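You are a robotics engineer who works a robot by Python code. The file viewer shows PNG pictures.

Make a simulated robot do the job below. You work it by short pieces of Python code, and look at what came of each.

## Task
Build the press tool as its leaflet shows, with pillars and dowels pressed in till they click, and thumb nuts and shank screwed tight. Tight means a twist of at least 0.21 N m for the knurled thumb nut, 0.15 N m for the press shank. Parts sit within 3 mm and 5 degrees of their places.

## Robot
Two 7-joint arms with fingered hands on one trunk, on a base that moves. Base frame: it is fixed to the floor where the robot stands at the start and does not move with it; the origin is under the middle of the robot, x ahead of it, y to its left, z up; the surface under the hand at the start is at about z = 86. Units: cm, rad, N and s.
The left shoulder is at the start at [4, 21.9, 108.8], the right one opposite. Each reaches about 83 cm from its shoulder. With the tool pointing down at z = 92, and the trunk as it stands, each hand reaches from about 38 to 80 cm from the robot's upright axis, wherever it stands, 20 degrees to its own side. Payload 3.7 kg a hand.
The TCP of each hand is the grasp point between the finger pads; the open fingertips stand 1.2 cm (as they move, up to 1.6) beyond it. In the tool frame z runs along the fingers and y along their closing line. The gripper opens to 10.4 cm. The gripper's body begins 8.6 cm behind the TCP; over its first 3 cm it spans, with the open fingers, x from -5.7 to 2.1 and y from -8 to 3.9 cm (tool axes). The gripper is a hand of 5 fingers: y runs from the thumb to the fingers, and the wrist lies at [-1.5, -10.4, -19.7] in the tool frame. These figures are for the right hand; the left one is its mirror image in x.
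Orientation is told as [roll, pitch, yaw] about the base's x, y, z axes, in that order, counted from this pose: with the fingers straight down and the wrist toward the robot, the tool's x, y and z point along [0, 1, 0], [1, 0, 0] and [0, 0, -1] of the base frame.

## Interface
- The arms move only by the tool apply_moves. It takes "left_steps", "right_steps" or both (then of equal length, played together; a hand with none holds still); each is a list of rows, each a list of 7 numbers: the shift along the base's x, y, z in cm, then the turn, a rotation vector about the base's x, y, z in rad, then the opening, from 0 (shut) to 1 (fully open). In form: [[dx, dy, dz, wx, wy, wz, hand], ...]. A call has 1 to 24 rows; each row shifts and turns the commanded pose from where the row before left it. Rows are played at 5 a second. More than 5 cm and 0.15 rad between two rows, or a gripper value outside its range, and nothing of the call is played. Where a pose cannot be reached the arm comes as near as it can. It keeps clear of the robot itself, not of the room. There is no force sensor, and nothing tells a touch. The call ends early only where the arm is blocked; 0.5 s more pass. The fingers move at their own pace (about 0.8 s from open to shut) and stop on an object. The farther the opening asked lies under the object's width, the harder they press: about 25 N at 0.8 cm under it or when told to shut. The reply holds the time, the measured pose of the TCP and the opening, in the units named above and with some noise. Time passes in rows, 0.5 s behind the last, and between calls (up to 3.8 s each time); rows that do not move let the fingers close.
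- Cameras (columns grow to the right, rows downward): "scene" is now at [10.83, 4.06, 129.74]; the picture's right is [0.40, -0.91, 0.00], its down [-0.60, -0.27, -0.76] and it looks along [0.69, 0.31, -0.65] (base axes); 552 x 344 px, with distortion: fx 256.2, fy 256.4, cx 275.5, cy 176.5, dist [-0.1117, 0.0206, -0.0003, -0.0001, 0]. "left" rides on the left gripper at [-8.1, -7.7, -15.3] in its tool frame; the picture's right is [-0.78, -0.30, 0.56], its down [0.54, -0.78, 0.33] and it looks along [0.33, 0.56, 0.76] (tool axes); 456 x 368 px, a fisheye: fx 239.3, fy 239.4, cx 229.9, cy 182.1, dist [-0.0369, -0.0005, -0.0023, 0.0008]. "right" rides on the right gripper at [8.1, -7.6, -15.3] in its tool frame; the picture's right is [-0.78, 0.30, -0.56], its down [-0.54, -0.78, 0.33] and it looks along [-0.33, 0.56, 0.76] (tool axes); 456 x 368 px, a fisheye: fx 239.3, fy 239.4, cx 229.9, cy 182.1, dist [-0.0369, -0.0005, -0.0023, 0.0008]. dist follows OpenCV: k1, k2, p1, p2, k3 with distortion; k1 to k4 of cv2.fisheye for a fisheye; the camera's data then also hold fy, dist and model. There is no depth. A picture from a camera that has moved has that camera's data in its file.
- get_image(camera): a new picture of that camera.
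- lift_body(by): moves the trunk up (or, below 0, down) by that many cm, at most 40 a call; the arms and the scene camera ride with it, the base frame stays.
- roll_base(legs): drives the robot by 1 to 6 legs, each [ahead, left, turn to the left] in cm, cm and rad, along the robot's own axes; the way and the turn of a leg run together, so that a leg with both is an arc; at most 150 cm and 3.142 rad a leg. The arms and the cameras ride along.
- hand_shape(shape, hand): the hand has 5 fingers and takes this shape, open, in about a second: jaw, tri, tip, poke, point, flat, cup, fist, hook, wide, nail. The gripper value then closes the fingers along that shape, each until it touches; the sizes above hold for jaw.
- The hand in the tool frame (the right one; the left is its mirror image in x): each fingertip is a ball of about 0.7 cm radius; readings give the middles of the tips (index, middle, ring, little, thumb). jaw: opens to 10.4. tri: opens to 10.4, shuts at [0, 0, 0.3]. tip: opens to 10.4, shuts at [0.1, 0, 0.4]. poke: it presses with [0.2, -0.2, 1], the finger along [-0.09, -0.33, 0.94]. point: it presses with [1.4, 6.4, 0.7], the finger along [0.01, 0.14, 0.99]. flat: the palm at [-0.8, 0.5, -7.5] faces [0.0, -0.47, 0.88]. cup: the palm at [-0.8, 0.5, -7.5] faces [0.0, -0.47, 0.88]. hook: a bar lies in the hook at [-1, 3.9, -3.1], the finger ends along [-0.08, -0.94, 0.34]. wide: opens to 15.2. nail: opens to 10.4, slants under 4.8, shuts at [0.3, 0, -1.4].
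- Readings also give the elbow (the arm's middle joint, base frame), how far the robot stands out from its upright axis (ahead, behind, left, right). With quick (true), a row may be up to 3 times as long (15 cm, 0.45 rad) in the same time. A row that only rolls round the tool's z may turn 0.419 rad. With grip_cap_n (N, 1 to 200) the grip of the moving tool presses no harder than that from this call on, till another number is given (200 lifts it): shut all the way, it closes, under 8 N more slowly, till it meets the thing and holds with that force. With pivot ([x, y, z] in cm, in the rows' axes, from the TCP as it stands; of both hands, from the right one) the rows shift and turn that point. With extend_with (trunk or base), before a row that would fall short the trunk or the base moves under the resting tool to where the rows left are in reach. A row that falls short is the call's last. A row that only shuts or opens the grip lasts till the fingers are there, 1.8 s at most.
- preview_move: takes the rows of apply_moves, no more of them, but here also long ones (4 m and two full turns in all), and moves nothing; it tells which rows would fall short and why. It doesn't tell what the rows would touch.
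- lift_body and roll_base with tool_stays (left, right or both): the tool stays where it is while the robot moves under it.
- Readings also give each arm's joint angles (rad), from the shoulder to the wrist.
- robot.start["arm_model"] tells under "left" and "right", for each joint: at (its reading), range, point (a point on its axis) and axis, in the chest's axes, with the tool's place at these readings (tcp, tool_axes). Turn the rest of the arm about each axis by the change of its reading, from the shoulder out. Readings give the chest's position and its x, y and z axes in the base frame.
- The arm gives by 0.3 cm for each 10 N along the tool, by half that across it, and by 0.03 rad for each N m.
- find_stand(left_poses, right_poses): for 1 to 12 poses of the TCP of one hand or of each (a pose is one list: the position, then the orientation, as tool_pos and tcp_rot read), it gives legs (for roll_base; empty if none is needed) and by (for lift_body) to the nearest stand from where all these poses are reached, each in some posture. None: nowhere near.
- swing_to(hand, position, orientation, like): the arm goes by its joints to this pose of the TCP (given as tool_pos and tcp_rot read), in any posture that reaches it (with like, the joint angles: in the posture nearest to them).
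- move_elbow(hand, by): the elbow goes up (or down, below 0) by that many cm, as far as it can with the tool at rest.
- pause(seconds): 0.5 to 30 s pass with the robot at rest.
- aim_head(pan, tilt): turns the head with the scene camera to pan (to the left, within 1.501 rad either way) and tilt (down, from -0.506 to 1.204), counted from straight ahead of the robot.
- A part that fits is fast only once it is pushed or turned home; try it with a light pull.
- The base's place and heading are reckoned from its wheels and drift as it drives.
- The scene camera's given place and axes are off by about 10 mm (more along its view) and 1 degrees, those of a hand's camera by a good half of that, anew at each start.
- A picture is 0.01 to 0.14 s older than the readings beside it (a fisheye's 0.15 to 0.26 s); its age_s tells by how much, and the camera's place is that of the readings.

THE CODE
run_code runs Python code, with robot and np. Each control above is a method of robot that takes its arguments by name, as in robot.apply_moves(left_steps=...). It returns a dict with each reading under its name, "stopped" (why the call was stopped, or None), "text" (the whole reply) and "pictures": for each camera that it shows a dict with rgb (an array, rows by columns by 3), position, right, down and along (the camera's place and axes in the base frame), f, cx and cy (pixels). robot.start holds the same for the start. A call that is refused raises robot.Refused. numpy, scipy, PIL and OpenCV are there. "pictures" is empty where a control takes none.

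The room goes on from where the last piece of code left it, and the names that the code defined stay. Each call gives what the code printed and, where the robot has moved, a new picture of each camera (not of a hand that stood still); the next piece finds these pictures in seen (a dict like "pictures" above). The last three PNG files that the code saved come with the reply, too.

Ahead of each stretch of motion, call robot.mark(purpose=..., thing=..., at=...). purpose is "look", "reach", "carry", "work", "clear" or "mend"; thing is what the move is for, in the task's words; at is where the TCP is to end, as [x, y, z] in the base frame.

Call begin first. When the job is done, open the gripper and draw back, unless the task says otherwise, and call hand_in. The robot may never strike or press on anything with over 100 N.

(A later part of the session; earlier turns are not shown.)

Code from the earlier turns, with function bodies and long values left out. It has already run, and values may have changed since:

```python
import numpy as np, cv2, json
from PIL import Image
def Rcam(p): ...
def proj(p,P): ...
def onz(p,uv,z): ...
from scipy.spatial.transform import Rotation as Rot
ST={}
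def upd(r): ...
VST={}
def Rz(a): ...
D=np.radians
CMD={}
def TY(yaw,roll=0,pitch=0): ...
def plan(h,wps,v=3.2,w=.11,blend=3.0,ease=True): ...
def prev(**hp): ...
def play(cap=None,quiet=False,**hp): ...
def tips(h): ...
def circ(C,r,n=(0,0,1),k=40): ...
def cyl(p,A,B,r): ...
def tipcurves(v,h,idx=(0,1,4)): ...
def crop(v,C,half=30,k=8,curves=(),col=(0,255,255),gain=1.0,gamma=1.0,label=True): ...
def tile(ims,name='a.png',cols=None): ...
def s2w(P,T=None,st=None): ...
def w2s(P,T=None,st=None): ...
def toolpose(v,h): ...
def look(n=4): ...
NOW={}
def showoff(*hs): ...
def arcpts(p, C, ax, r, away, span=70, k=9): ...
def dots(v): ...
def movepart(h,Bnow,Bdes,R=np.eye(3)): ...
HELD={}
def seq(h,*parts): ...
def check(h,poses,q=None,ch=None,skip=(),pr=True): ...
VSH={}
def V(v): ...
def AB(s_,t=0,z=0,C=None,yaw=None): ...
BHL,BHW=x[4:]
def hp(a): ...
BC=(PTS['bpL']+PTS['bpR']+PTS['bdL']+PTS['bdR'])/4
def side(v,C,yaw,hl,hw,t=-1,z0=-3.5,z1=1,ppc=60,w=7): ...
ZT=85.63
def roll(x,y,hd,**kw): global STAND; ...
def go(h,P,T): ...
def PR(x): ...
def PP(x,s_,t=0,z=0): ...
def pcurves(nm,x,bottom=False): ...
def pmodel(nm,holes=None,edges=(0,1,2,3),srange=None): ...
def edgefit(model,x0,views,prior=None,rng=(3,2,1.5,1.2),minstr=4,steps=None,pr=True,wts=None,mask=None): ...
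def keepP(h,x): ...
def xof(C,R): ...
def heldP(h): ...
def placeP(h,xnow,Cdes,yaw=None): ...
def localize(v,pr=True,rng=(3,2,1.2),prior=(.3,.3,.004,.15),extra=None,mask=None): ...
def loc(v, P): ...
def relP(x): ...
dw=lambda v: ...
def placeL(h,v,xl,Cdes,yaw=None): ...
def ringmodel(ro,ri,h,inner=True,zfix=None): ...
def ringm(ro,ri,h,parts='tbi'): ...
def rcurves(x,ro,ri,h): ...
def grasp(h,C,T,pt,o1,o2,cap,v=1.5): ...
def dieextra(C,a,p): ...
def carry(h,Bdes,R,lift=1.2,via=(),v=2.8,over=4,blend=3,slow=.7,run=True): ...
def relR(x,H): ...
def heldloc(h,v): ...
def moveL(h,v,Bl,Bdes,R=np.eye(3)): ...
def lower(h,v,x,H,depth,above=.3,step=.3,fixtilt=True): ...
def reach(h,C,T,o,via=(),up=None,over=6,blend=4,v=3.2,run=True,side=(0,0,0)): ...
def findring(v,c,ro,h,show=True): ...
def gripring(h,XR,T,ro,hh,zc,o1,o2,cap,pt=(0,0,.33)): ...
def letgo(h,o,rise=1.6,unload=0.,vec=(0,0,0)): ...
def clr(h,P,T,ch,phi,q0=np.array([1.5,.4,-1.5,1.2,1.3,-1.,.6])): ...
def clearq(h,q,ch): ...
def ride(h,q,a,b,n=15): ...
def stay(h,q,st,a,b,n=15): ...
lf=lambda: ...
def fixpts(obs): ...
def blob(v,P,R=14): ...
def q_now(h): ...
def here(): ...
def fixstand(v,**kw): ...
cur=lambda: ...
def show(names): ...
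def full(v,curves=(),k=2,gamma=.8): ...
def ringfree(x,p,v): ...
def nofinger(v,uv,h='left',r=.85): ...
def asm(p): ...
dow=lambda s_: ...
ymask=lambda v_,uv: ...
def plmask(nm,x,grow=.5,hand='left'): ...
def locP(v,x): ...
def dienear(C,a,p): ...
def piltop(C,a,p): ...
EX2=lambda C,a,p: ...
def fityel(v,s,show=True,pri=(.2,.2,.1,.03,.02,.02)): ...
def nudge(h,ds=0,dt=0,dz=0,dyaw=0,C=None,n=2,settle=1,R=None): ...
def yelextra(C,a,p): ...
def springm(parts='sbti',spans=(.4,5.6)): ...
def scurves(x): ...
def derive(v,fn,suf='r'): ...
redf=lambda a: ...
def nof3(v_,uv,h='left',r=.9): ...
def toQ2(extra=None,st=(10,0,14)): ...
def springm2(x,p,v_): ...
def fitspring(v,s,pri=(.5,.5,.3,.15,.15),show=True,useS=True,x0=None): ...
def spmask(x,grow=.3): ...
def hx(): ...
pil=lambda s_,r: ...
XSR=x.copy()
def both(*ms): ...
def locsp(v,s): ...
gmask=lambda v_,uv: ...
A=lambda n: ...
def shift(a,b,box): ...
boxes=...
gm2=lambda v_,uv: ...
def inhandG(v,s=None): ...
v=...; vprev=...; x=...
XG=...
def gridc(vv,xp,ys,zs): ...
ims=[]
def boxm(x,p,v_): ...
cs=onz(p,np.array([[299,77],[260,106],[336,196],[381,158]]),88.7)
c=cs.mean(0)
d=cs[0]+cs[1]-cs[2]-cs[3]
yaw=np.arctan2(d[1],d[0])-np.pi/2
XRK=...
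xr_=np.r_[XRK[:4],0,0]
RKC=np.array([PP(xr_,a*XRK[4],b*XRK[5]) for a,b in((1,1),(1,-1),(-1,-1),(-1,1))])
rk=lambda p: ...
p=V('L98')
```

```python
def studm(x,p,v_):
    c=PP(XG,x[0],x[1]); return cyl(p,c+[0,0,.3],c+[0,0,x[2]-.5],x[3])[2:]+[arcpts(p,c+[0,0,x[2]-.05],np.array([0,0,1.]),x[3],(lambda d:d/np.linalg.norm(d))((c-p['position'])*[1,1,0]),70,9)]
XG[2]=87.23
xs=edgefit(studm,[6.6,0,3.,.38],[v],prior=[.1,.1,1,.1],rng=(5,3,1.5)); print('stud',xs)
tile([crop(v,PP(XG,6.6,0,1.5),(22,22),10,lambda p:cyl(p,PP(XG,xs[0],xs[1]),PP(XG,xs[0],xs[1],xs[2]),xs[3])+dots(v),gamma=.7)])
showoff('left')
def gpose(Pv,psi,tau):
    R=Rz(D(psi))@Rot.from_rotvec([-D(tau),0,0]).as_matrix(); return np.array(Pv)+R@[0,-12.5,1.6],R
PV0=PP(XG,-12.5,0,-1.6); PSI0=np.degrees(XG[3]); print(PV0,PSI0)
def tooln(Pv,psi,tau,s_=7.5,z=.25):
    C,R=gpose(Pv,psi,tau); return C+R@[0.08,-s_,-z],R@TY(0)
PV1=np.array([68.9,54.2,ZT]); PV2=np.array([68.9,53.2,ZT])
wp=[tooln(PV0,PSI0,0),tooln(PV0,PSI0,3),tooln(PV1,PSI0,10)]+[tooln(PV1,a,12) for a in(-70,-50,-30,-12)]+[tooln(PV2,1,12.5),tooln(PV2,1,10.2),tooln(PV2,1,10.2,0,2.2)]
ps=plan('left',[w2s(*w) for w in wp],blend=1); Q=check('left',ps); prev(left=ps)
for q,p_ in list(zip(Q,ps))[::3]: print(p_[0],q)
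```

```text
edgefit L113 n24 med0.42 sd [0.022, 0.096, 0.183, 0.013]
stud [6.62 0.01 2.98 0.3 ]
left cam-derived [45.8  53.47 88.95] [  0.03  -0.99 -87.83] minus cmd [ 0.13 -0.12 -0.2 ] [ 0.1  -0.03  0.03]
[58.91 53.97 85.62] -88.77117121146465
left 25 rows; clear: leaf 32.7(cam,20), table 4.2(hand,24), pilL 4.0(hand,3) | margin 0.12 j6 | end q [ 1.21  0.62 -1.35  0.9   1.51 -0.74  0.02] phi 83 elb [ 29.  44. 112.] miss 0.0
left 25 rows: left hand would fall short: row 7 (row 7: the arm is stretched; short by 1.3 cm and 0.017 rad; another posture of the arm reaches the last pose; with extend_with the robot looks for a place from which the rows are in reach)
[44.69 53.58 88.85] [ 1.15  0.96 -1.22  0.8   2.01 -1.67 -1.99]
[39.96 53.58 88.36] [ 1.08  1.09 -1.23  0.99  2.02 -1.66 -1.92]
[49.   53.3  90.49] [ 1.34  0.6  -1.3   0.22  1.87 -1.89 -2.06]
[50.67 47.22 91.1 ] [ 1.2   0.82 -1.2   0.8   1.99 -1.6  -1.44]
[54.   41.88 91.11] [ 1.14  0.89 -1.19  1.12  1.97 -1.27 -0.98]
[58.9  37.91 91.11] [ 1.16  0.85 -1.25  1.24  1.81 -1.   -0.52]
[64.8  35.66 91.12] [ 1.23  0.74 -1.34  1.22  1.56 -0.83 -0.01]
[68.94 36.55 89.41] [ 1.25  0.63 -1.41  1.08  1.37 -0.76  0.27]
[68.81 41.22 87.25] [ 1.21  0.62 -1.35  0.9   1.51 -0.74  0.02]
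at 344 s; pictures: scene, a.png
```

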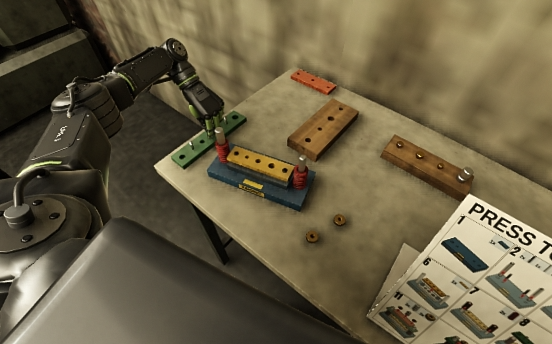

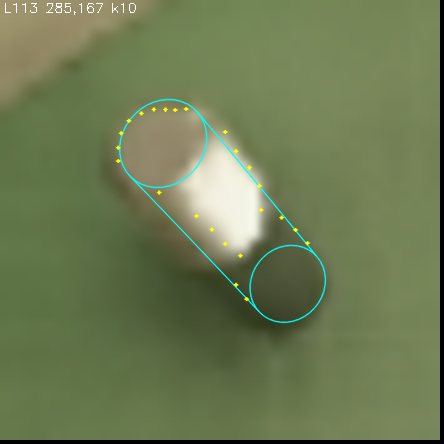

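```python
def swingpath(PV0,PSI0):
    keys=np.array([[0,0,0],[0,0,2.5],[5,.5,8],[8,8,11],[9.6,18,12],[10.0,28,12],[10.0,50,12],[9.7,70,12.3],[8.2,90,12.3]],float) # pushed length, turn, tilt
    d=np.r_[0,np.cumsum(np.linalg.norm(np.diff(keys,axis=0)*[1,.35,.35],axis=1))]; from scipy.interpolate import PchipInterpolator as PI
    K=PI(d,keys)(np.linspace(0,d[-1],200)); Pv=[np.array(PV0)]
    for i in range(1,len(K)):
        a=D(PSI0+K[i,1]+90); Pv.append(Pv[-1]+(K[i,0]-K[i-1,0])*np.array([np.cos(a),np.sin(a),0]))
    return [(p_,PSI0+k_[1],k_[2]) for p_,k_ in zip(Pv,K)]
SW=swingpath(PV0,PSI0); print(SW[-1])
def clear_plate(st):
    C,R=gpose(*st); g=np.array([[t,-s_,-1.6] for s_ in np.linspace(-12.5,12.5,51) for t in(-2.77,0,2.77)]+[[t,-s_,-1.6] for s_ in(6,7.5,9) for t in(3.3,4.1,-3.3,-4.1)]); X=C+g@R.T
    d=X-BC; sa=d@(AB(1)-BC); ta=d@(AB(0,1)-BC)
    def box(a,b,z): return np.linalg.norm(np.c_[np.maximum(a,0),np.maximum(b,0),np.maximum(X[:,2]-z,0)],axis=1).min()
    return dict(spring=np.hypot(sa+10.5,ta).min()-1.6,base=box(abs(sa)-BHL,abs(ta)-BHW,BC[2]),die=box(abs(sa)-8.2,abs(ta)-2.78,BC[2]+3.6),rack=box(abs(X[:,0]-71.25)-11.93,abs(X[:,1]-29.92)-5.01,88.87),edge=58.5-X[:,1].max())
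cl=[clear_plate(st) for st in SW]; print({k_:(round(min(c[k_] for c in cl),2),int(np.argmin([c[k_] for c in cl]))) for k_ in cl[0]})
ps=plan('left',[w2s(*tooln(*st)) for st in SW[::8]+SW[-1:]],blend=.3,v=2); Q=check('left',ps); print(Q[:,3].min(),Q[:,5].min()); prev(left=ps)
```

```text
(array([68.51, 53.12, 85.62]), np.float64(1.2288287885353526), np.float64(12.3))
{'spring': (np.float64(1.97), 65), 'base': (np.float64(1.16), 48), 'die': (np.float64(1.74), 79), 'rack': (np.float64(0.69), 199), 'edge': (np.float64(0.83), 17)}
left 26 rows; clear: leaf 32.7(cam,25), table 4.8(hand,3), pilL 4.0(hand,5) | margin 0.20 j6 | end q [ 1.29  0.64 -1.44  1.16  1.37 -0.77  0.37] phi 85 elb [ 30.  45. 114.] miss 0.0
0.6205095749639351 -1.80283672131952
left 26 rows: every row is in reach
at 344 s; pictures: scene
```

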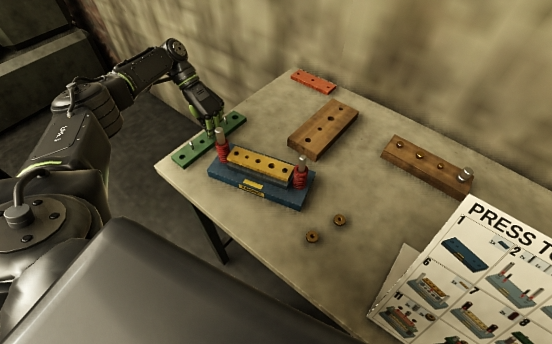

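```python
robot.mark(purpose='mend',thing='green plate: grip its near end to rest it on the empty rack',at=[38.9,53.5,87])
P0,T0_=CMD['left']; Pg,Tg=tooln(PV0,PSI0,0,7.5,.2); Tg=Tg@Rot.from_rotvec([0,0,0]).as_matrix(); Tg=TY(PSI0,0,-.8)
P,Tc=go('left',Pg,Tg)
ps=[(P0+[0,0,.4],T0_,.35),(P0+[-.3,0,.5],T0_,.68)]; ps=seq('left',ps,([(P+[0,0,2.2],Tc,.68),(P+[0,0,.7],Tc,.66)],dict(v=2,blend=1.2))); ps+=ps[-1:]
play(left=ps,cap=25); k=look(); showoff('left'); v='L%d'%k
gm3=lambda v_,uv: (uv[:,0]>262)|(uv[:,1]>300)
x=edgefit(pmodel('grn',holes=(4,),edges=(0,1,3)),XG,[v],prior=[.3,.3,.15,.02,.001,.001],rng=(4,3,2,1.2),mask=lambda v_,uv:uv[:,0]>240); print(x,np.degrees(x[3])); keepP('left',x); print(HELD['left'][0])
Image.fromarray(full(v,pcurves('grn',x,True)+dots(v)+tipcurves(v,'left'))).save('a.png')
```

```text
t346.9 left [38.11, 53.66, 87.94] rpy [ -0.06  -1.2  -87.66] err [-0.14  0.01  0.03] [-0.31  0.01  0.47] w 7.01 elb [13.24, 52.65, 115.07] q [1.05, 1.2, -1.26, 1.11, 2.11, -1.57, -1.97] chestz 120.82
left cam-derived [38.21 53.66 87.71] [  0.12  -1.09 -87.82] minus cmd [-0.04  0.01 -0.21] [-0.19 -0.17  0.32]
edgefit L114 n29 med0.28 sd [0.018, 0.063, 0.056, 0.006, 0.001, 0.001]
[46.27 53.75 87.29 -1.56 -0.   -0.  ] -89.19323706974006
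[7.52 0.04 0.43]
at 347 s; pictures: scene, left, a.png
```

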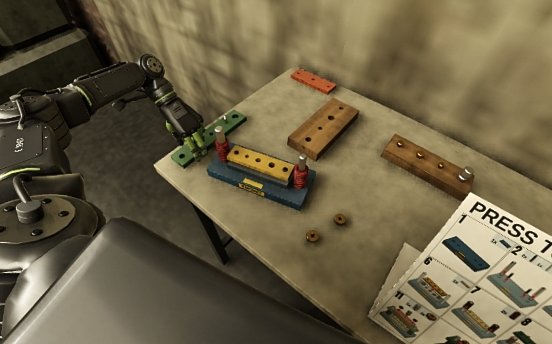

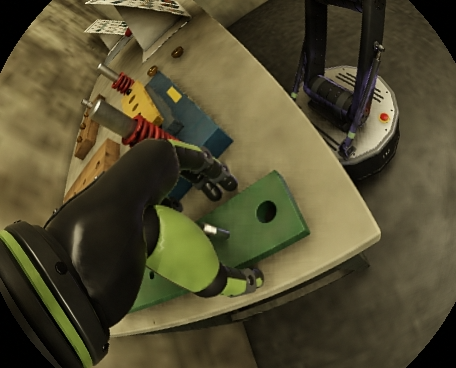

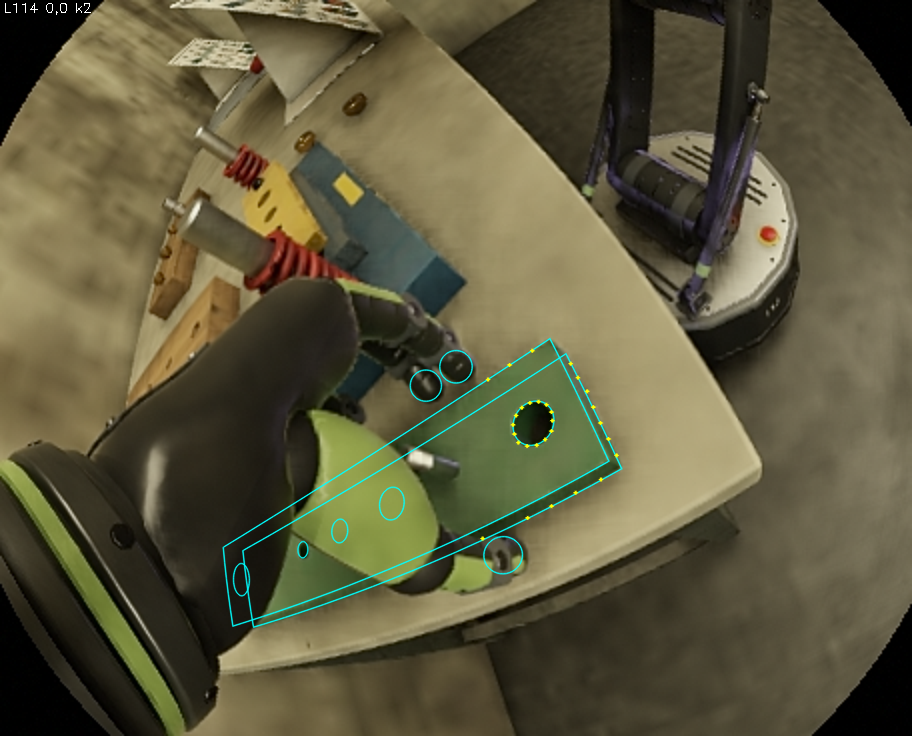

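```python
P,T=CMD['left']; Pn=P+T@np.array([0,.1,0])-[0,0,.7]
play(left=[(Pn+[0,0,.25],T,.64),(Pn,T,.6),(Pn,T,0.)]+[(Pn,T,0.)]*6,cap=25); tips('left'); k=look(); showoff('left'); v='L%d'%k
gend=lambda v_,uv: (uv[:,0]>245)|((uv[:,0]<165)&(uv[:,1]>285))|(np.hypot(uv[:,0]-150,uv[:,1]-276)<7) if v_[0]=='L' else np.ones(len(uv),bool)
XG=edgefit(pmodel('grn',holes=(4,),edges=(0,1,3)),XG,[v],prior=[.3,.3,.1,.01,.001,.001],rng=(4,3,2,1.2),mask=gend); keepP('left',XG); print(XG,np.degrees(XG[3]),HELD['left'][0]); vg0=v
PV0=PP(XG,-12.5,0,-1.6); PSI0=np.degrees(XG[3]); SW=swingpath(PV0,PSI0)
C0,R0=gpose(PV0,PSI0,0); Pc,Tcm=s2w(*CMD['left']); REL=(R0.T@(Pc-C0),R0.T@Tcm)
def swcmd(st,dz=0):
    C,R=gpose(*st); P,T=w2s(C+R@REL[0],R@REL[1]); return P+[0,0,dz],T
i1=int(np.argmin([abs(st[2]-8) for st in SW[:80]])); print(i1,SW[i1])
ps=plan('left',[swcmd(st,min(.35,st[2]*.2)) for st in SW[2:i1+1:3]],v=1.,blend=.2); ps+=ps[-1:]
play(left=ps); tips('left'); k=look(); showoff('left'); v='L%d'%k; s='S%d'%k
def fitGend(v,s=None):
    x0=heldP('left'); x=edgefit(pmodel('grn',holes=(4,),edges=(0,1,3)),x0,[v],prior=[.3,.3,.3,.03,.05,.02],rng=(4,3,2,1.2),mask=gend)
    P,T=s2w(*NOW['left']); print('grip point in hand',T.T@(PP(x,7.5)-P),'ang',np.degrees(x[3:]),'far edge',PP(x,-12.5,0,-1.6))
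    tile([crop(v,(235,235),(100,80),4,pcurves('grn',x,True)+dots(v),gamma=.6),crop(s,x[:3],(50,40),6,pcurves('grn',x,False),gamma=.7)]); return x
x=fitGend(v,s)
```

```text
t349.6 left [38.17, 53.64, 87.13] rpy [ -0.11  -1.03 -87.95] err [-0.08  0.09 -0.09] [-0.14  0.07  0.18] w 4.51 elb [13.35, 52.58, 114.45] q [1.03, 1.19, -1.26, 1.11, 2.1, -1.56, -1.98] chestz 120.82
left tri [[-0.74, 3.19, 0.41], [0.98, 3.12, 0.35], [2.47, -0.7, -6.43], [3.62, -0.78, -6.88], [-0.02, -3.21, 0.29]]
left cam-derived [38.21 53.65 86.95] [ -0.03  -0.88 -87.97] minus cmd [-0.04  0.11 -0.27] [ 0.01 -0.01  0.16]
edgefit L115 n34 med0.26 sd [0.017, 0.022, 0.051, 0.001, 0.001, 0.001]
[46.32 53.85 87.26 -1.55 -0.   -0.  ] -88.94729541498863 [ 7.58 -0.07 -0.32]
31 (array([63.76, 54.18, 85.65]), np.float64(-88.4592403500108), np.float64(7.945256601569472))
t351.9 left [43.01, 53.55, 90.09] rpy [ -7.73  -0.86 -87.66] err [-0.21 -0.02 -0.12] [ 0.01  0.08 -0.07] w 4.42 elb [21.27, 50.44, 114.12] q [1.2, 0.94, -1.26, 0.78, 1.98, -1.78, -1.9] chestz 120.71
left tri [[-0.74, 3.19, 0.41], [0.98, 3.12, 0.35], [2.48, -0.37, -6.56], [3.72, -0.48, -7.0], [-0.02, -3.21, 0.29]]
left cam-derived [43.16 53.77 89.92] [ -7.68  -0.78 -87.57] minus cmd [-0.06  0.2  -0.29] [0.09 0.03 0.02]
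edgefit L116 n35 med0.22 sd [0.013, 0.05, 0.155, 0.004, 0.012, 0.011]
grip point in hand [ 0.11 -0.08 -0.04] ang [-88.29  -8.54  -1.16] far edge [63.34 54.25 85.4 ]
at 352 s; pictures: scene, left, a.png
```

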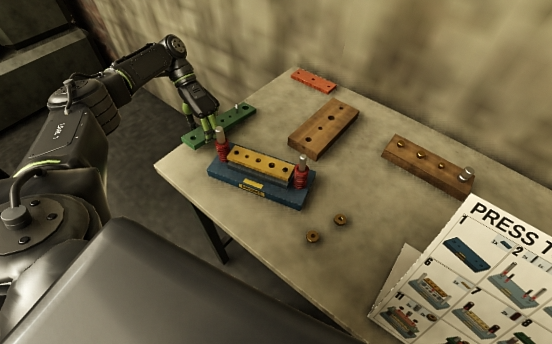

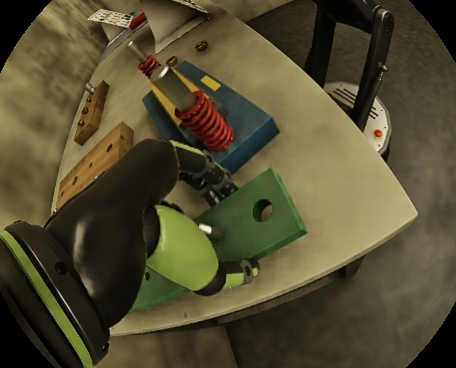

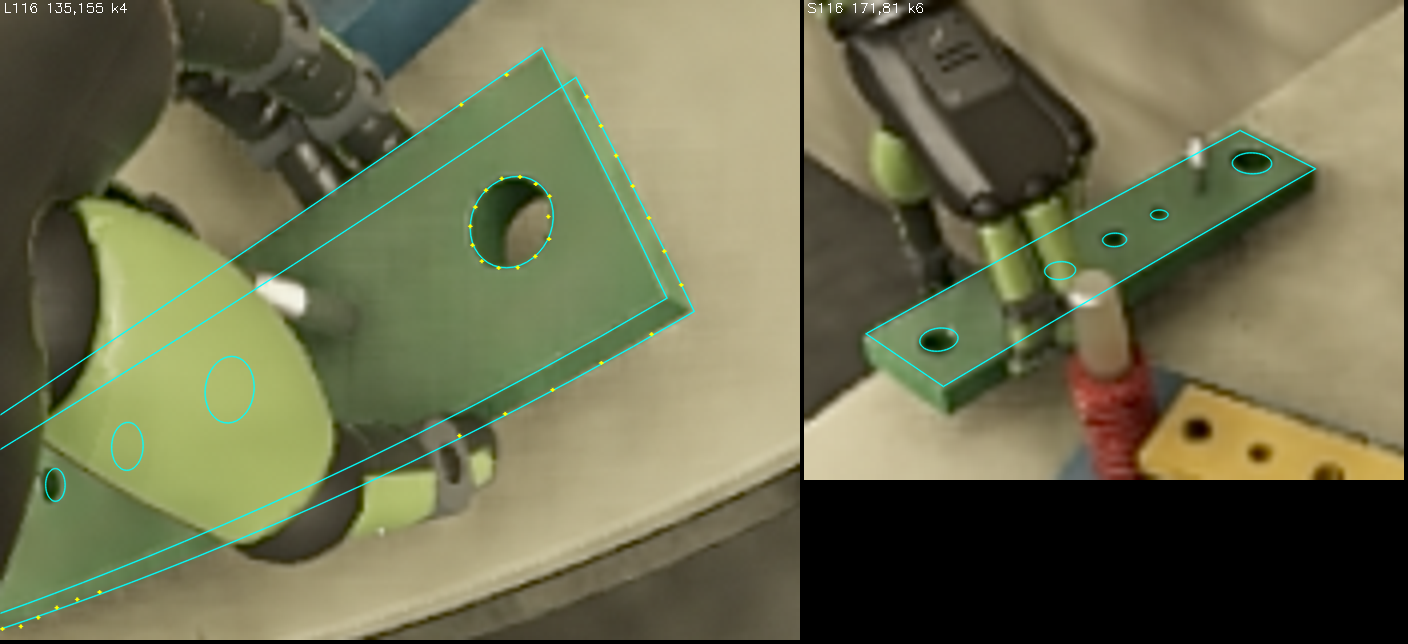

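```python
def holepx(vv,x):
    def m(y,p,v_): return [circ(PP(x,10.5)+Rcam(p).T@np.r_[y[:2],0],.86*(1+y[2]),PR(x)[:,2],k=25)[:-1]]
    y=edgefit(m,[0,0,0],[vv],prior=[.3,.3,.05],rng=(3,2,1.2),pr=False); p=V(vv); return proj(p,PP(x,10.5)+Rcam(p).T@np.r_[y[:2],0]),y[2]
print(holepx('L115',XG),holepx('L116',x))
p=V('L115'); P,T=toolpose('L115','left'); c=PP(XG,10.5); print('px per cm of tool x,y,z',[(proj(p,c+T[:,i]*.1)-proj(p,c))*10 for i in range(3)])
tile([crop(vv,(250,225),(65,65),5,gamma=.6) for vv in('L115','L116')])
```

```text
(array([261.07, 209.82]), np.float64(-0.005883975695075235)) (array([262.08, 210.15]), np.float64(0.007536366653358829))
px per cm of tool x,y,z [array([-11.26,   6.95]), array([ -4.87, -11.43]), array([6.26, 3.35])]
at 352 s; pictures: a.png
```

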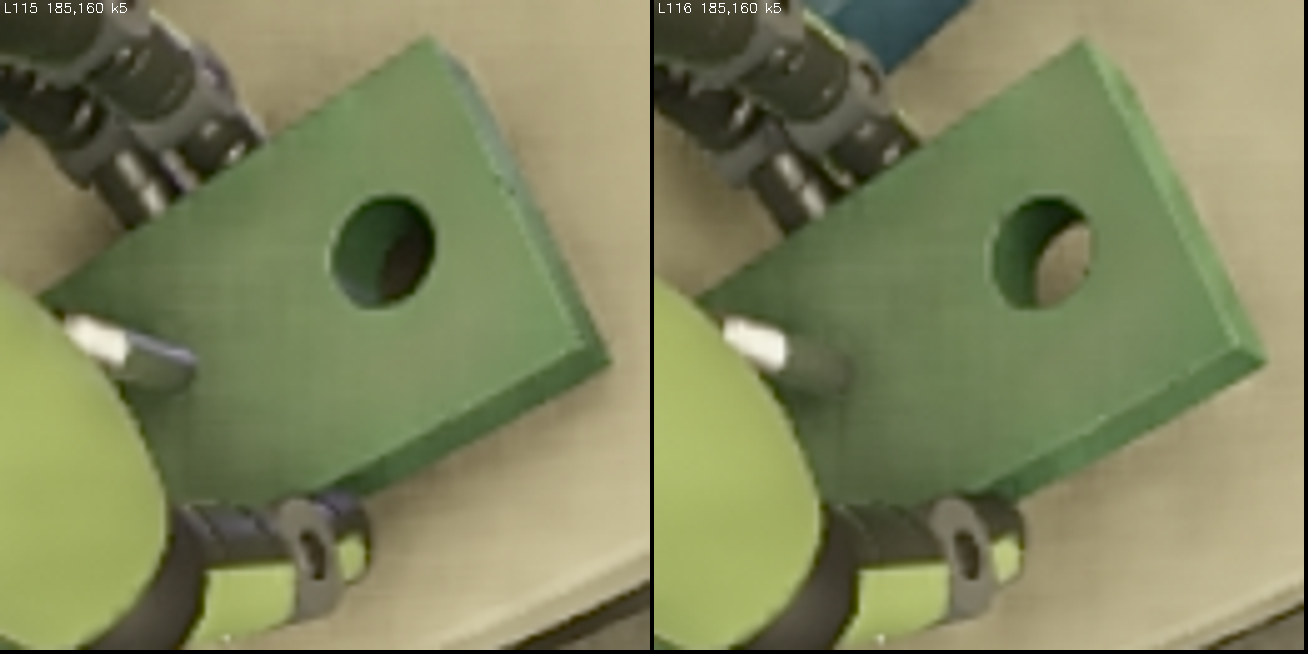

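```python
wps=[swcmd(st,.35) for st in SW[i1+3::3]]+[swcmd(SW[-1],.35)]
ps=plan('left',wps,v=1.9,w=.095,blend=.2)
last=SW[-1]; ps+=[swcmd((last[0],last[1],t_),dz_)+(0.,) for t_,dz_ in((11.5,.3),(10.7,.2),(10.1,.1),(10.1,.1))]
print(len(ps)); play(left=ps); tips('left'); k=look(); showoff('left'); v='L%d'%k; s='S%d'%k
x=fitGend(v,s); print(holepx(v,x))
```

```text
24
t357.0 left [68.71, 33.99, 90.86] rpy [-10.37  -0.74   2.01] err [ 0.02 -0.18  0.05] [-0.24  0.1  -0.02] w 4.38 elb [29.51, 45.14, 115.12] q [1.34, 0.66, -1.53, 1.21, 1.33, -0.74, 0.45] chestz 120.97
left tri [[-0.97, 3.11, 0.37], [0.98, 3.12, 0.35], [2.48, -0.37, -6.56], [3.72, -0.48, -7.0], [0.07, -3.29, 0.34]]
left cam-derived [68.72 34.1  90.67] [-10.4   -0.72   1.99] minus cmd [ 0.03 -0.08 -0.14] [-0.27  0.13 -0.03]
edgefit L117 n33 med0.20 sd [0.049, 0.018, 0.162, 0.003, 0.012, 0.011]
grip point in hand [ 0.14 -0.17 -0.16] ang [ -0.78 -10.85  -0.06] far edge [69.12 53.18 85.46]
(array([261.98, 212.13]), np.float64(-0.007702470382354578))
at 357 s; pictures: scene, left, a.png
```

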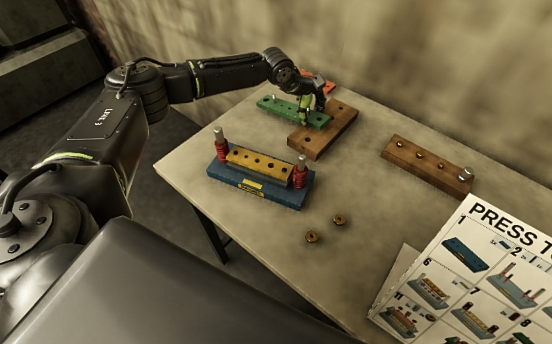

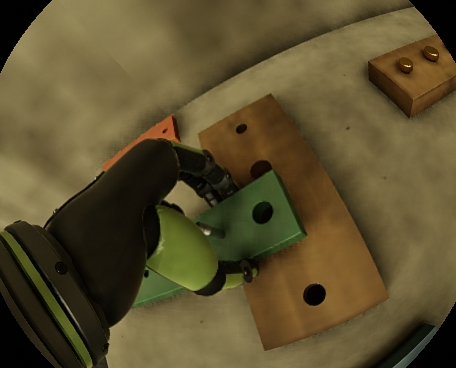

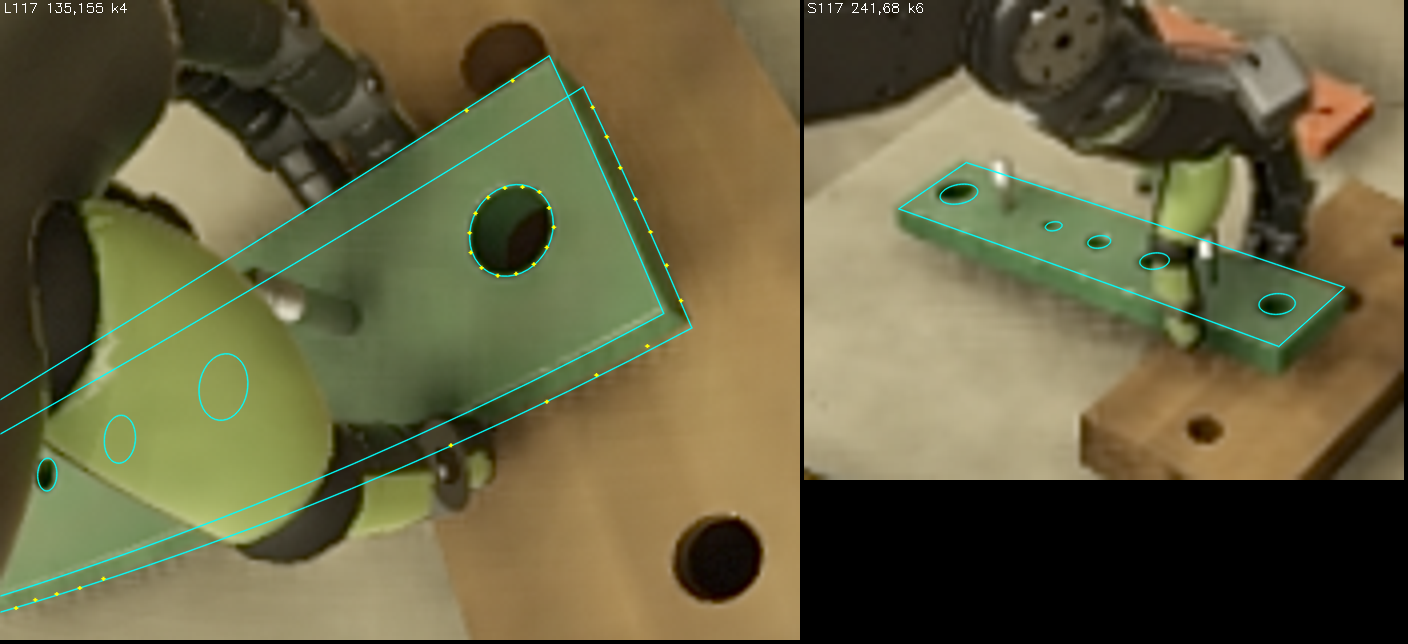

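```python
robot.mark(purpose='mend',thing='green plate: grip under its raised middle',at=[68.9,41.2,87])
PVr=np.array([69.1,53.15,ZT]); st=(PVr,-.8,10.15)
Pm,Tm=go('left',*tooln(*st,0,-.6))
P,T=CMD['left']; ps=[(P-[0,0,.12],T,0.),(P-[0,0,.12],T,.55),(P-[0,0,.05],T,.68)]
ps=seq('left',ps,([(P+[0,1,.7],T,.7),(Pm,Tm,.7)],dict(v=2,blend=1))); ps+=ps[-1:]
play(left=ps); tips('left'); k=look(); showoff('left'); v='L%d'%k; s='S%d'%k
C,R=gpose(*st); x0=xof(C,R)
gm2=lambda v_,uv: ((uv[:,0]>255)|((np.hypot(uv[:,0]-232,uv[:,1]-236)<10))|((uv[:,0]<185)&(uv[:,1]>287))) if v_[0]=='L' else np.ones(len(uv),bool)
x=edgefit(pmodel('grn',holes=(2,3,4),edges=(0,1,2,3)),x0,[v],prior=[.4,.4,.3,.03,.03,.01],rng=(5,3,2,1.2),mask=gm2); keepP('left',x)
print(x[:3],np.degrees(x[3:]),'far edge',PP(x,-12.5,0,-1.6),HELD['left'][0])
tile([crop(v,PP(x,2),(135,100),3,pcurves('grn',x,True)+dots(v)+tipcurves(v,'left'),gamma=.6),crop(s,x[:3],(50,40),6,pcurves('grn',x,False),gamma=.7)])
```

```text
t360.5 left [68.49, 41.75, 90.08] rpy [-9.85 -0.34  0.06] err [-0.1   0.02 -0.06] [ 0.03 -0.22  0.16] w 7.42 elb [28.65, 45.87, 113.95] q [1.29, 0.67, -1.41, 0.97, 1.57, -0.77, 0.01] chestz 120.83
left tri [[-0.93, 4.3, 0.52], [1.04, 4.27, 0.42], [2.49, -0.72, -5.55], [3.72, -0.79, -6.15], [-0.02, -4.54, 0.3]]
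left cam-derived [68.42 41.76 89.97] [-9.82 -0.3  -0.06] minus cmd [-0.17  0.03 -0.17] [ 0.07 -0.17  0.04]
edgefit L118 n69 med0.20 sd [0.011, 0.008, 0.019, 0.002, 0.003, 0.006]
[68.85 41.31 89.42] [-0.25 -9.66 -0.2 ] far edge [68.91 53.37 85.75] [0.07 0.03 0.55]
at 361 s; pictures: scene, left, a.png
```

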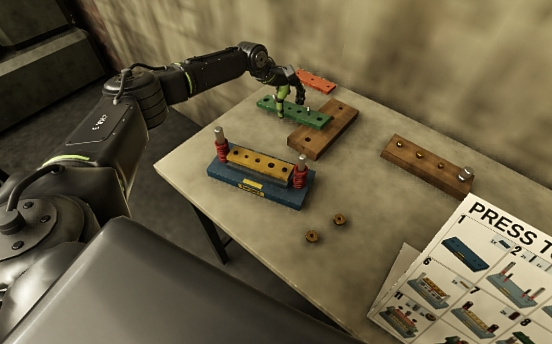

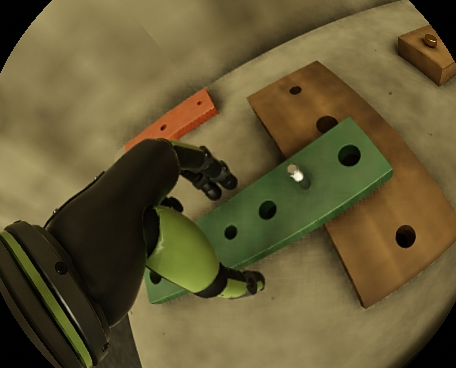

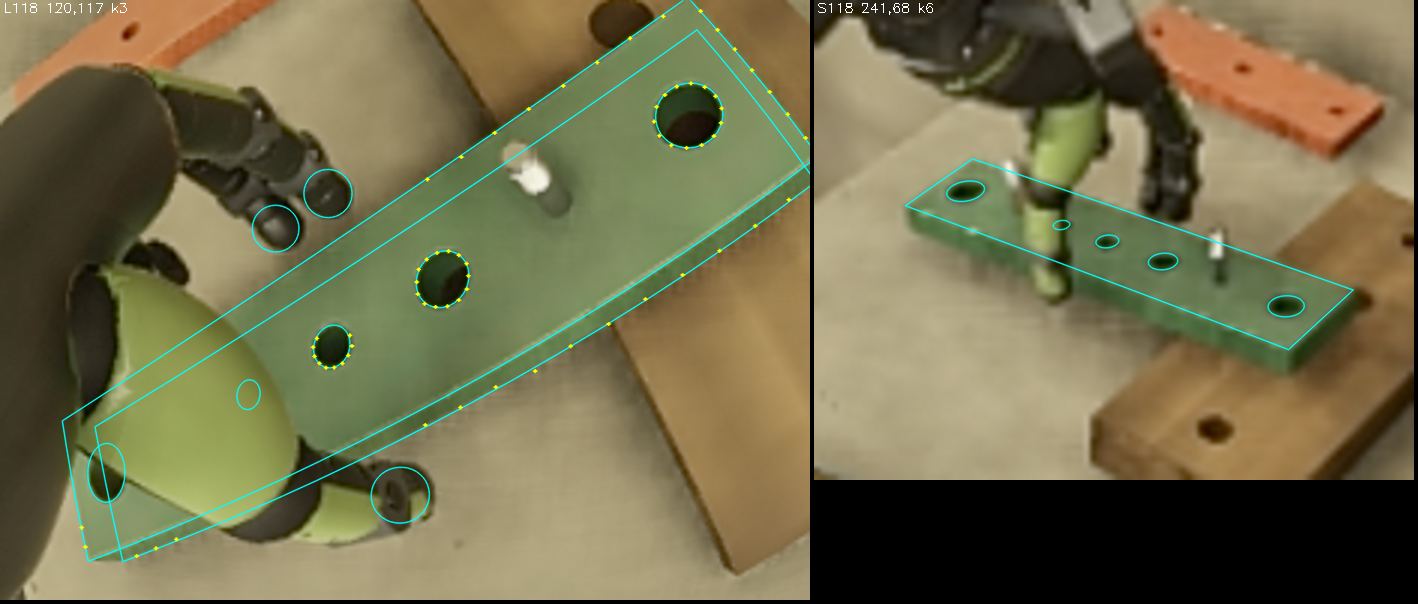

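```python
XGR=x.copy(); R=PR(x); Pw=x[:3]+R@[0.1,-.07,-2.08]; P,Tc=go('left',Pw,R@TY(0)); P0=CMD['left'][0]
ps=plan('left',[(P,Tc,.66)],v=.9); play(left=ps+[(P,Tc,0.)]*8,cap=25); tips('left'); k=look(); showoff('left'); v='L%d'%k; s='S%d'%k
def fitG(v,s=None,show=True,x0=None,pri=[.4,.4,.3,.03,.05,.02]):
    x0=heldP('left') if x0 is None else x0
    if v in VSH: x0=locP(v,x0)
    gm=lambda v_,uv: ((uv[:,0]>262)|((np.hypot(*(uv-proj(V(v_),PP(x0,3.1))).T)<15))|((uv[:,0]<175)&(uv[:,1]>290))) if v_[0]=='L' else np.ones(len(uv),bool)
    x=edgefit(pmodel('grn',holes=(3,4),edges=(0,1,2,3)),x0,[v],prior=pri,rng=(4,3,2,1.2),mask=gm)
    P,T=s2w(*NOW['left']); P=loc(v,P) if v in VSH else P; Rr=Rot.from_matrix((T@TY(0).T).T@PR(x)).as_rotvec()
    print('in hand',T.T@(x[:3]-P),'rel ang',np.degrees(Rr),'ang',np.degrees(x[3:]),'w',ST['left_grip_width'])
    if show: tile([crop(v,(262,205),(150,110),3,pcurves('grn',x,True)+dots(v),gamma=.6),crop(s,x[:3],(55,40),6,pcurves('grn',x,False),gamma=.7)])
    return x
x=fitG(v,s,x0=XGR); keepP('left',x)
```

```text
t364.3 left [68.56, 41.19, 87.12] rpy [-9.85  0.    0.4 ] err [-0.17 -0.1  -0.43] [-0.13  0.02  0.02] w 3.5 elb [29.18, 44.63, 113.1] q [1.25, 0.64, -1.45, 0.92, 1.58, -0.71, 0.0] chestz 120.83
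left tri [[-0.75, 2.4, 0.34], [0.84, 1.76, 0.2], [2.52, -0.6, -6.48], [3.72, -0.56, -7.01], [0.07, -2.72, 0.25]]
left cam-derived [68.66 41.37 86.95] [-9.85  0.15  0.35] minus cmd [-0.07  0.09 -0.6 ] [-0.13  0.17 -0.04]
edgefit L119 n54 med0.21 sd [0.02, 0.009, 0.046, 0.003, 0.006, 0.006]
in hand [ 0.08  0.1  -2.3 ] rel ang [-0.78 -0.6  -0.22] ang [ -0.47 -10.63  -0.48] w 3.5
at 364 s; pictures: scene, left, a.png
```

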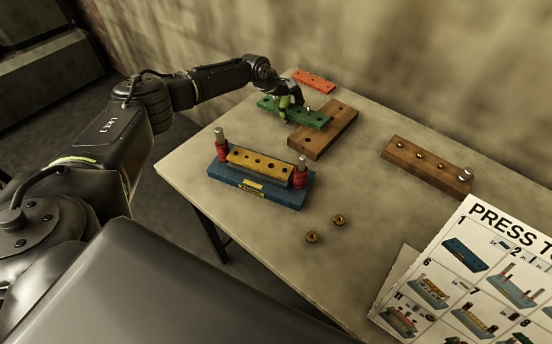

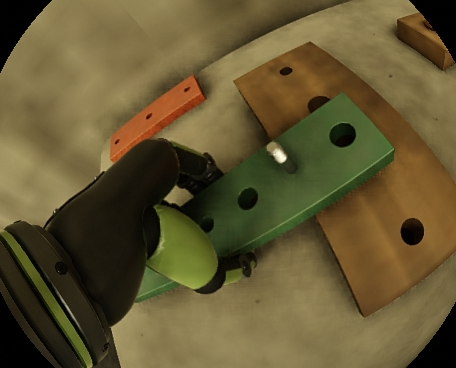

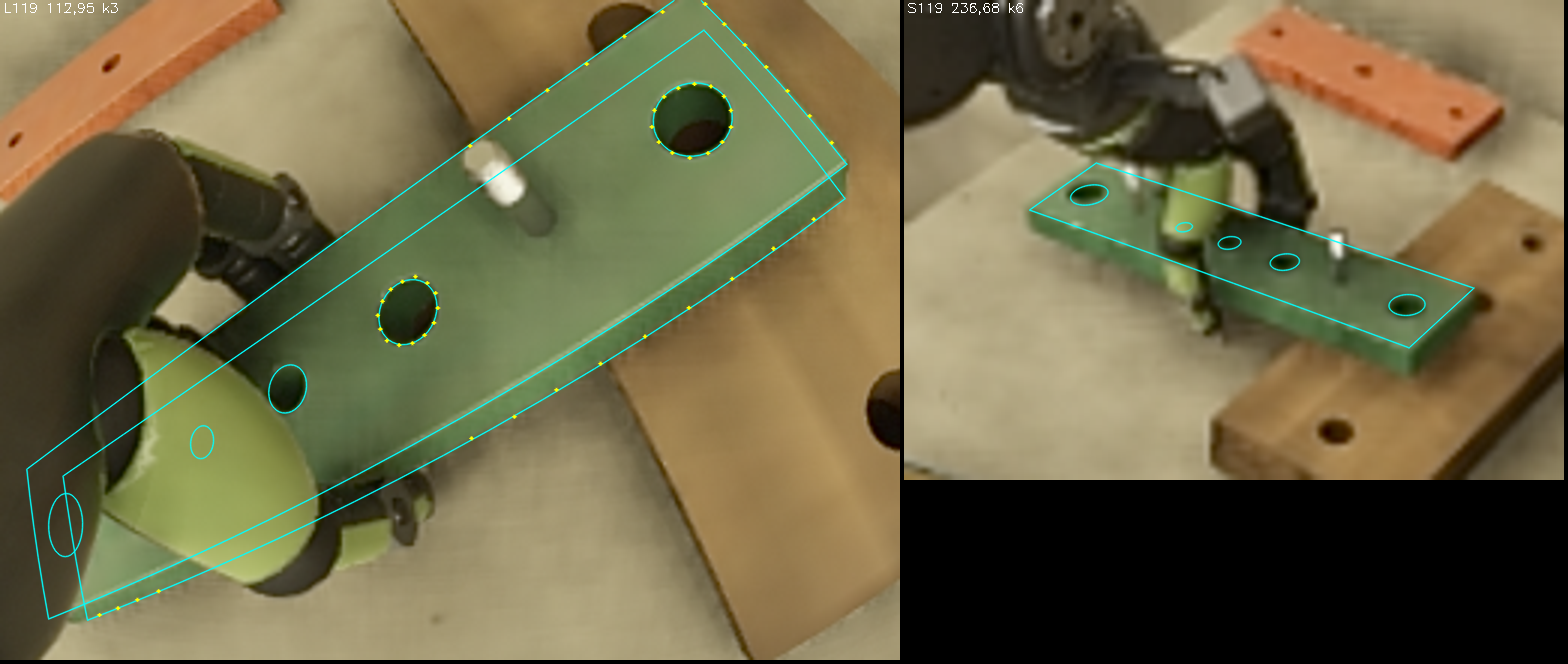

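```python
robot.mark(purpose='carry',thing='green punch holder plate onto the pillars',at=[45.5,32.9,94])
P,T=CMD['left']; play(left=[(P+[0,0,z],T,0.) for z in(.25,.55,.85,1.1,1.1,1.1)]); tips('left'); k=look(); showoff('left'); v='L%d'%k; s='S%d'%k; v1=v
x=fitG(v,s,show=False); print([round(PP(x,a*12.5,0,-1.6)[2]-ZT,2) for a in(-1,.5)])
upd(robot.pause(seconds=1.5)); k=look(); showoff('left'); v='L%d'%k; s='S%d'%k; x=fitG(v,s); tips('left'); print([round(PP(x,a*12.5,0,-1.6)[2]-ZT,2) for a in(-1,.5)])
bx2={'holeR':(328,120,358,150),'holeM':(235,186,262,213)}
print({n:shift('L119',v1,bx) for n,bx in bx2.items()},{n:shift(v1,v,bx) for n,bx in bx2.items()})
```

```text
t366.7 left [68.58, 41.07, 88.7] rpy [-10.08   0.23   0.4 ] err [-0.15 -0.22  0.05] [-0.36  0.25  0.02] w 3.46 elb [28.94, 45.18, 113.58] q [1.28, 0.66, -1.45, 0.96, 1.57, -0.74, 0.04] chestz 121.05
left tri [[-0.75, 2.4, 0.34], [0.93, 1.9, 0.29], [2.59, -0.53, -6.53], [3.72, -0.56, -7.01], [0.14, -2.68, 0.25]]
left cam-derived [68.66 41.21 88.41] [-10.     0.24   0.33] minus cmd [-0.08 -0.08 -0.24] [-0.28  0.27 -0.05]
edgefit L120 n53 med0.24 sd [0.021, 0.008, 0.045, 0.003, 0.006, 0.006]
in hand [ 0.16  0.13 -2.32] rel ang [-2.09 -0.58 -1.21] ang [ -1.47 -12.09  -0.56] w 3.46
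[np.float64(0.85), np.float64(4.78)]
left cam-derived [68.65 41.26 88.44] [-9.96  0.23  0.33] minus cmd [-0.08 -0.03 -0.21] [-0.24  0.25 -0.05]
edgefit L121 n54 med0.21 sd [0.021, 0.008, 0.044, 0.003, 0.006, 0.006]
in hand [ 0.17  0.13 -2.31] rel ang [-2.05 -0.52 -1.26] ang [ -1.52 -12.    -0.53] w 3.46
left tri [[-0.75, 2.4, 0.34], [0.93, 1.9, 0.29], [2.59, -0.53, -6.53], [3.72, -0.56, -7.01], [0.14, -2.68, 0.25]]
[np.float64(0.89), np.float64(4.79)]
{'holeR': array([-0.45,  0.19], dtype=float32), 'holeM': array([-1.65,  0.77], dtype=float32)} {'holeR': array([0.08, 0.19], dtype=float32), 'holeM': array([0.06, 0.14], dtype=float32)}
at 368 s; pictures: scene, left, a.png
```

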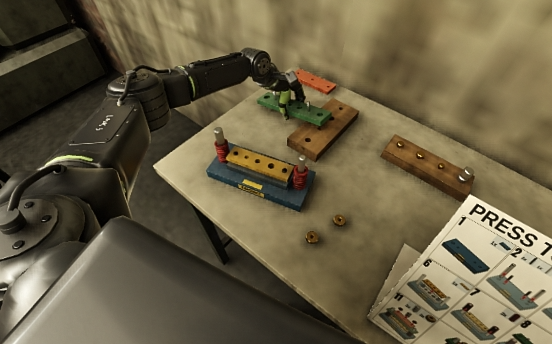

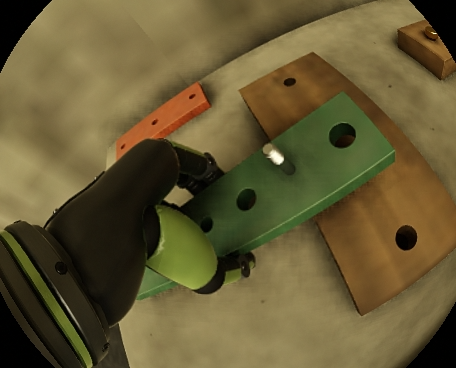

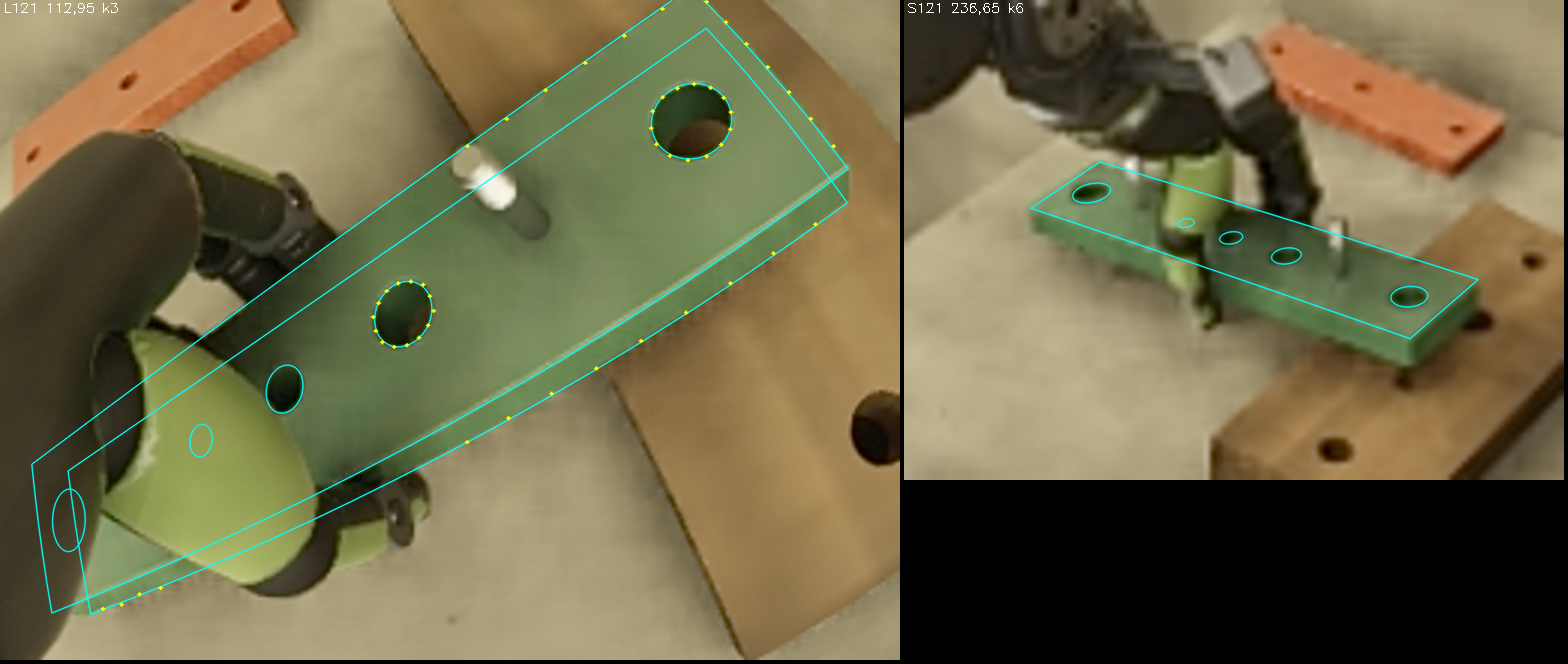

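```python
keepP('left',x); xx=x.copy()
P,Tc=placeP('left',xx,AB(0,0,12.7)); P0,T0_=CMD['left']
Pl,Tl=movepart('left',xx[:3],xx[:3]+[-1,-.3,5],Rz(xx[3]+D(2))@PR(xx).T)
ps=plan('left',[(Pl,Tl),(P+AB(0,11,1.4)-BC,Tc),(P+AB(0,.5,1.)-BC,Tc),(P,Tc)],v=2.2,w=.07,blend=[2.5,3,1.2]); ps+=ps[-1:]*2; check('left',ps)
play(left=ps); tips('left'); k=look(); showoff('left'); v='L%d'%k; s='S%d'%k
XSL=np.r_[AB(-10.5,0,0),0,0]
def springsextra(C,a,p): return []
def locG(v,s,x0=None,pr=True):
    x0=heldP('left') if x0 is None else x0; m=both(plmask('grn',x0,.2),spmask(XSR,.15),spmask(XSL,.15))
    localize(v,extra=lambda C,a,p:yelextra(C,a,p)+dienear(C,a,p)[:2],mask=m,pr=pr); dd=dots(v); localize(s,extra=yelextra,mask=m,pr=pr); return dd
dd=locG(v,s); x=fitG(v,s,show=False); print(relP(x))
def fitGS(x,s): 
    x2=edgefit(pmodel('grn',holes=(0,3,4),edges=(0,1,2,3)),x,[s],prior=[.2,.2,.02,.03,.02,.01],rng=(2,1.2)); print('scene',relP(x2)); return x2
x2=fitGS(x,s)
tile([crop(v,(275,205),(165,130),3,lambda p:pcurves('grn',x,False)+dd+pil(10.5,.8)(p),gamma=.6),crop(s,x[:3]-[0,0,3],(70,45),7,lambda p:pcurves('grn',x,False)+pil(10.5,.8)(p)+pil(-10.5,1)(p),gamma=.7)],cols=1)
```

```text
left 19 rows; clear: leaf 24.5(cam,17) | margin 0.16 j4 | end q [ 1.52  1.16 -1.6   2.35  0.87 -1.38  1.32] phi 91 elb [ 16.  53. 120.] miss 0.0
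t372.8 left [45.07, 33.01, 99.09] rpy [ 2.35  0.06 18.05] err [-0.14  0.05  0.07] [ 0.18 -0.08 -0.25] w 3.43 elb [16.35, 52.81, 120.51] q [1.56, 1.16, -1.63, 2.35, 0.89, -1.38, 1.32] chestz 120.48
left tri [[-0.91, 2.49, 0.36], [0.93, 1.9, 0.29], [2.59, -0.53, -6.53], [3.72, -0.56, -7.01], [0.08, -2.59, 0.22]]
left cam-derived [45.27 33.06 98.91] [ 2.37  0.14 18.18] minus cmd [ 0.06  0.11 -0.11] [ 0.18  0.01 -0.11]
localize L122 [ 0.13  0.12 -0.08] 0.16 deg n 107 sd [0.01 0.01 0.03]
localize S122 [ 0.02  0.06 -0.06] -0.06 deg n 152 sd [0.04 0.05 0.07]
edgefit L122 n53 med0.21 sd [0.021, 0.017, 0.05, 0.003, 0.007, 0.007]
in hand [ 0.1   0.21 -2.28] rel ang [-2.48  0.55 -1.57] ang [15.96 -0.12  0.72] w 3.43
('s 0.08 t 0.09 z 12.85 yaw -0.35 tilt', array([-0.12,  0.72]))
edgefit S122 n98 med0.27 sd [0.022, 0.024, 0.02, 0.005, 0.005, 0.008]
scene ('s 0.08 t 0.04 z 12.85 yaw 0.08 tilt', array([1. , 0.5]))
at 373 s; pictures: scene, left, a.png
```

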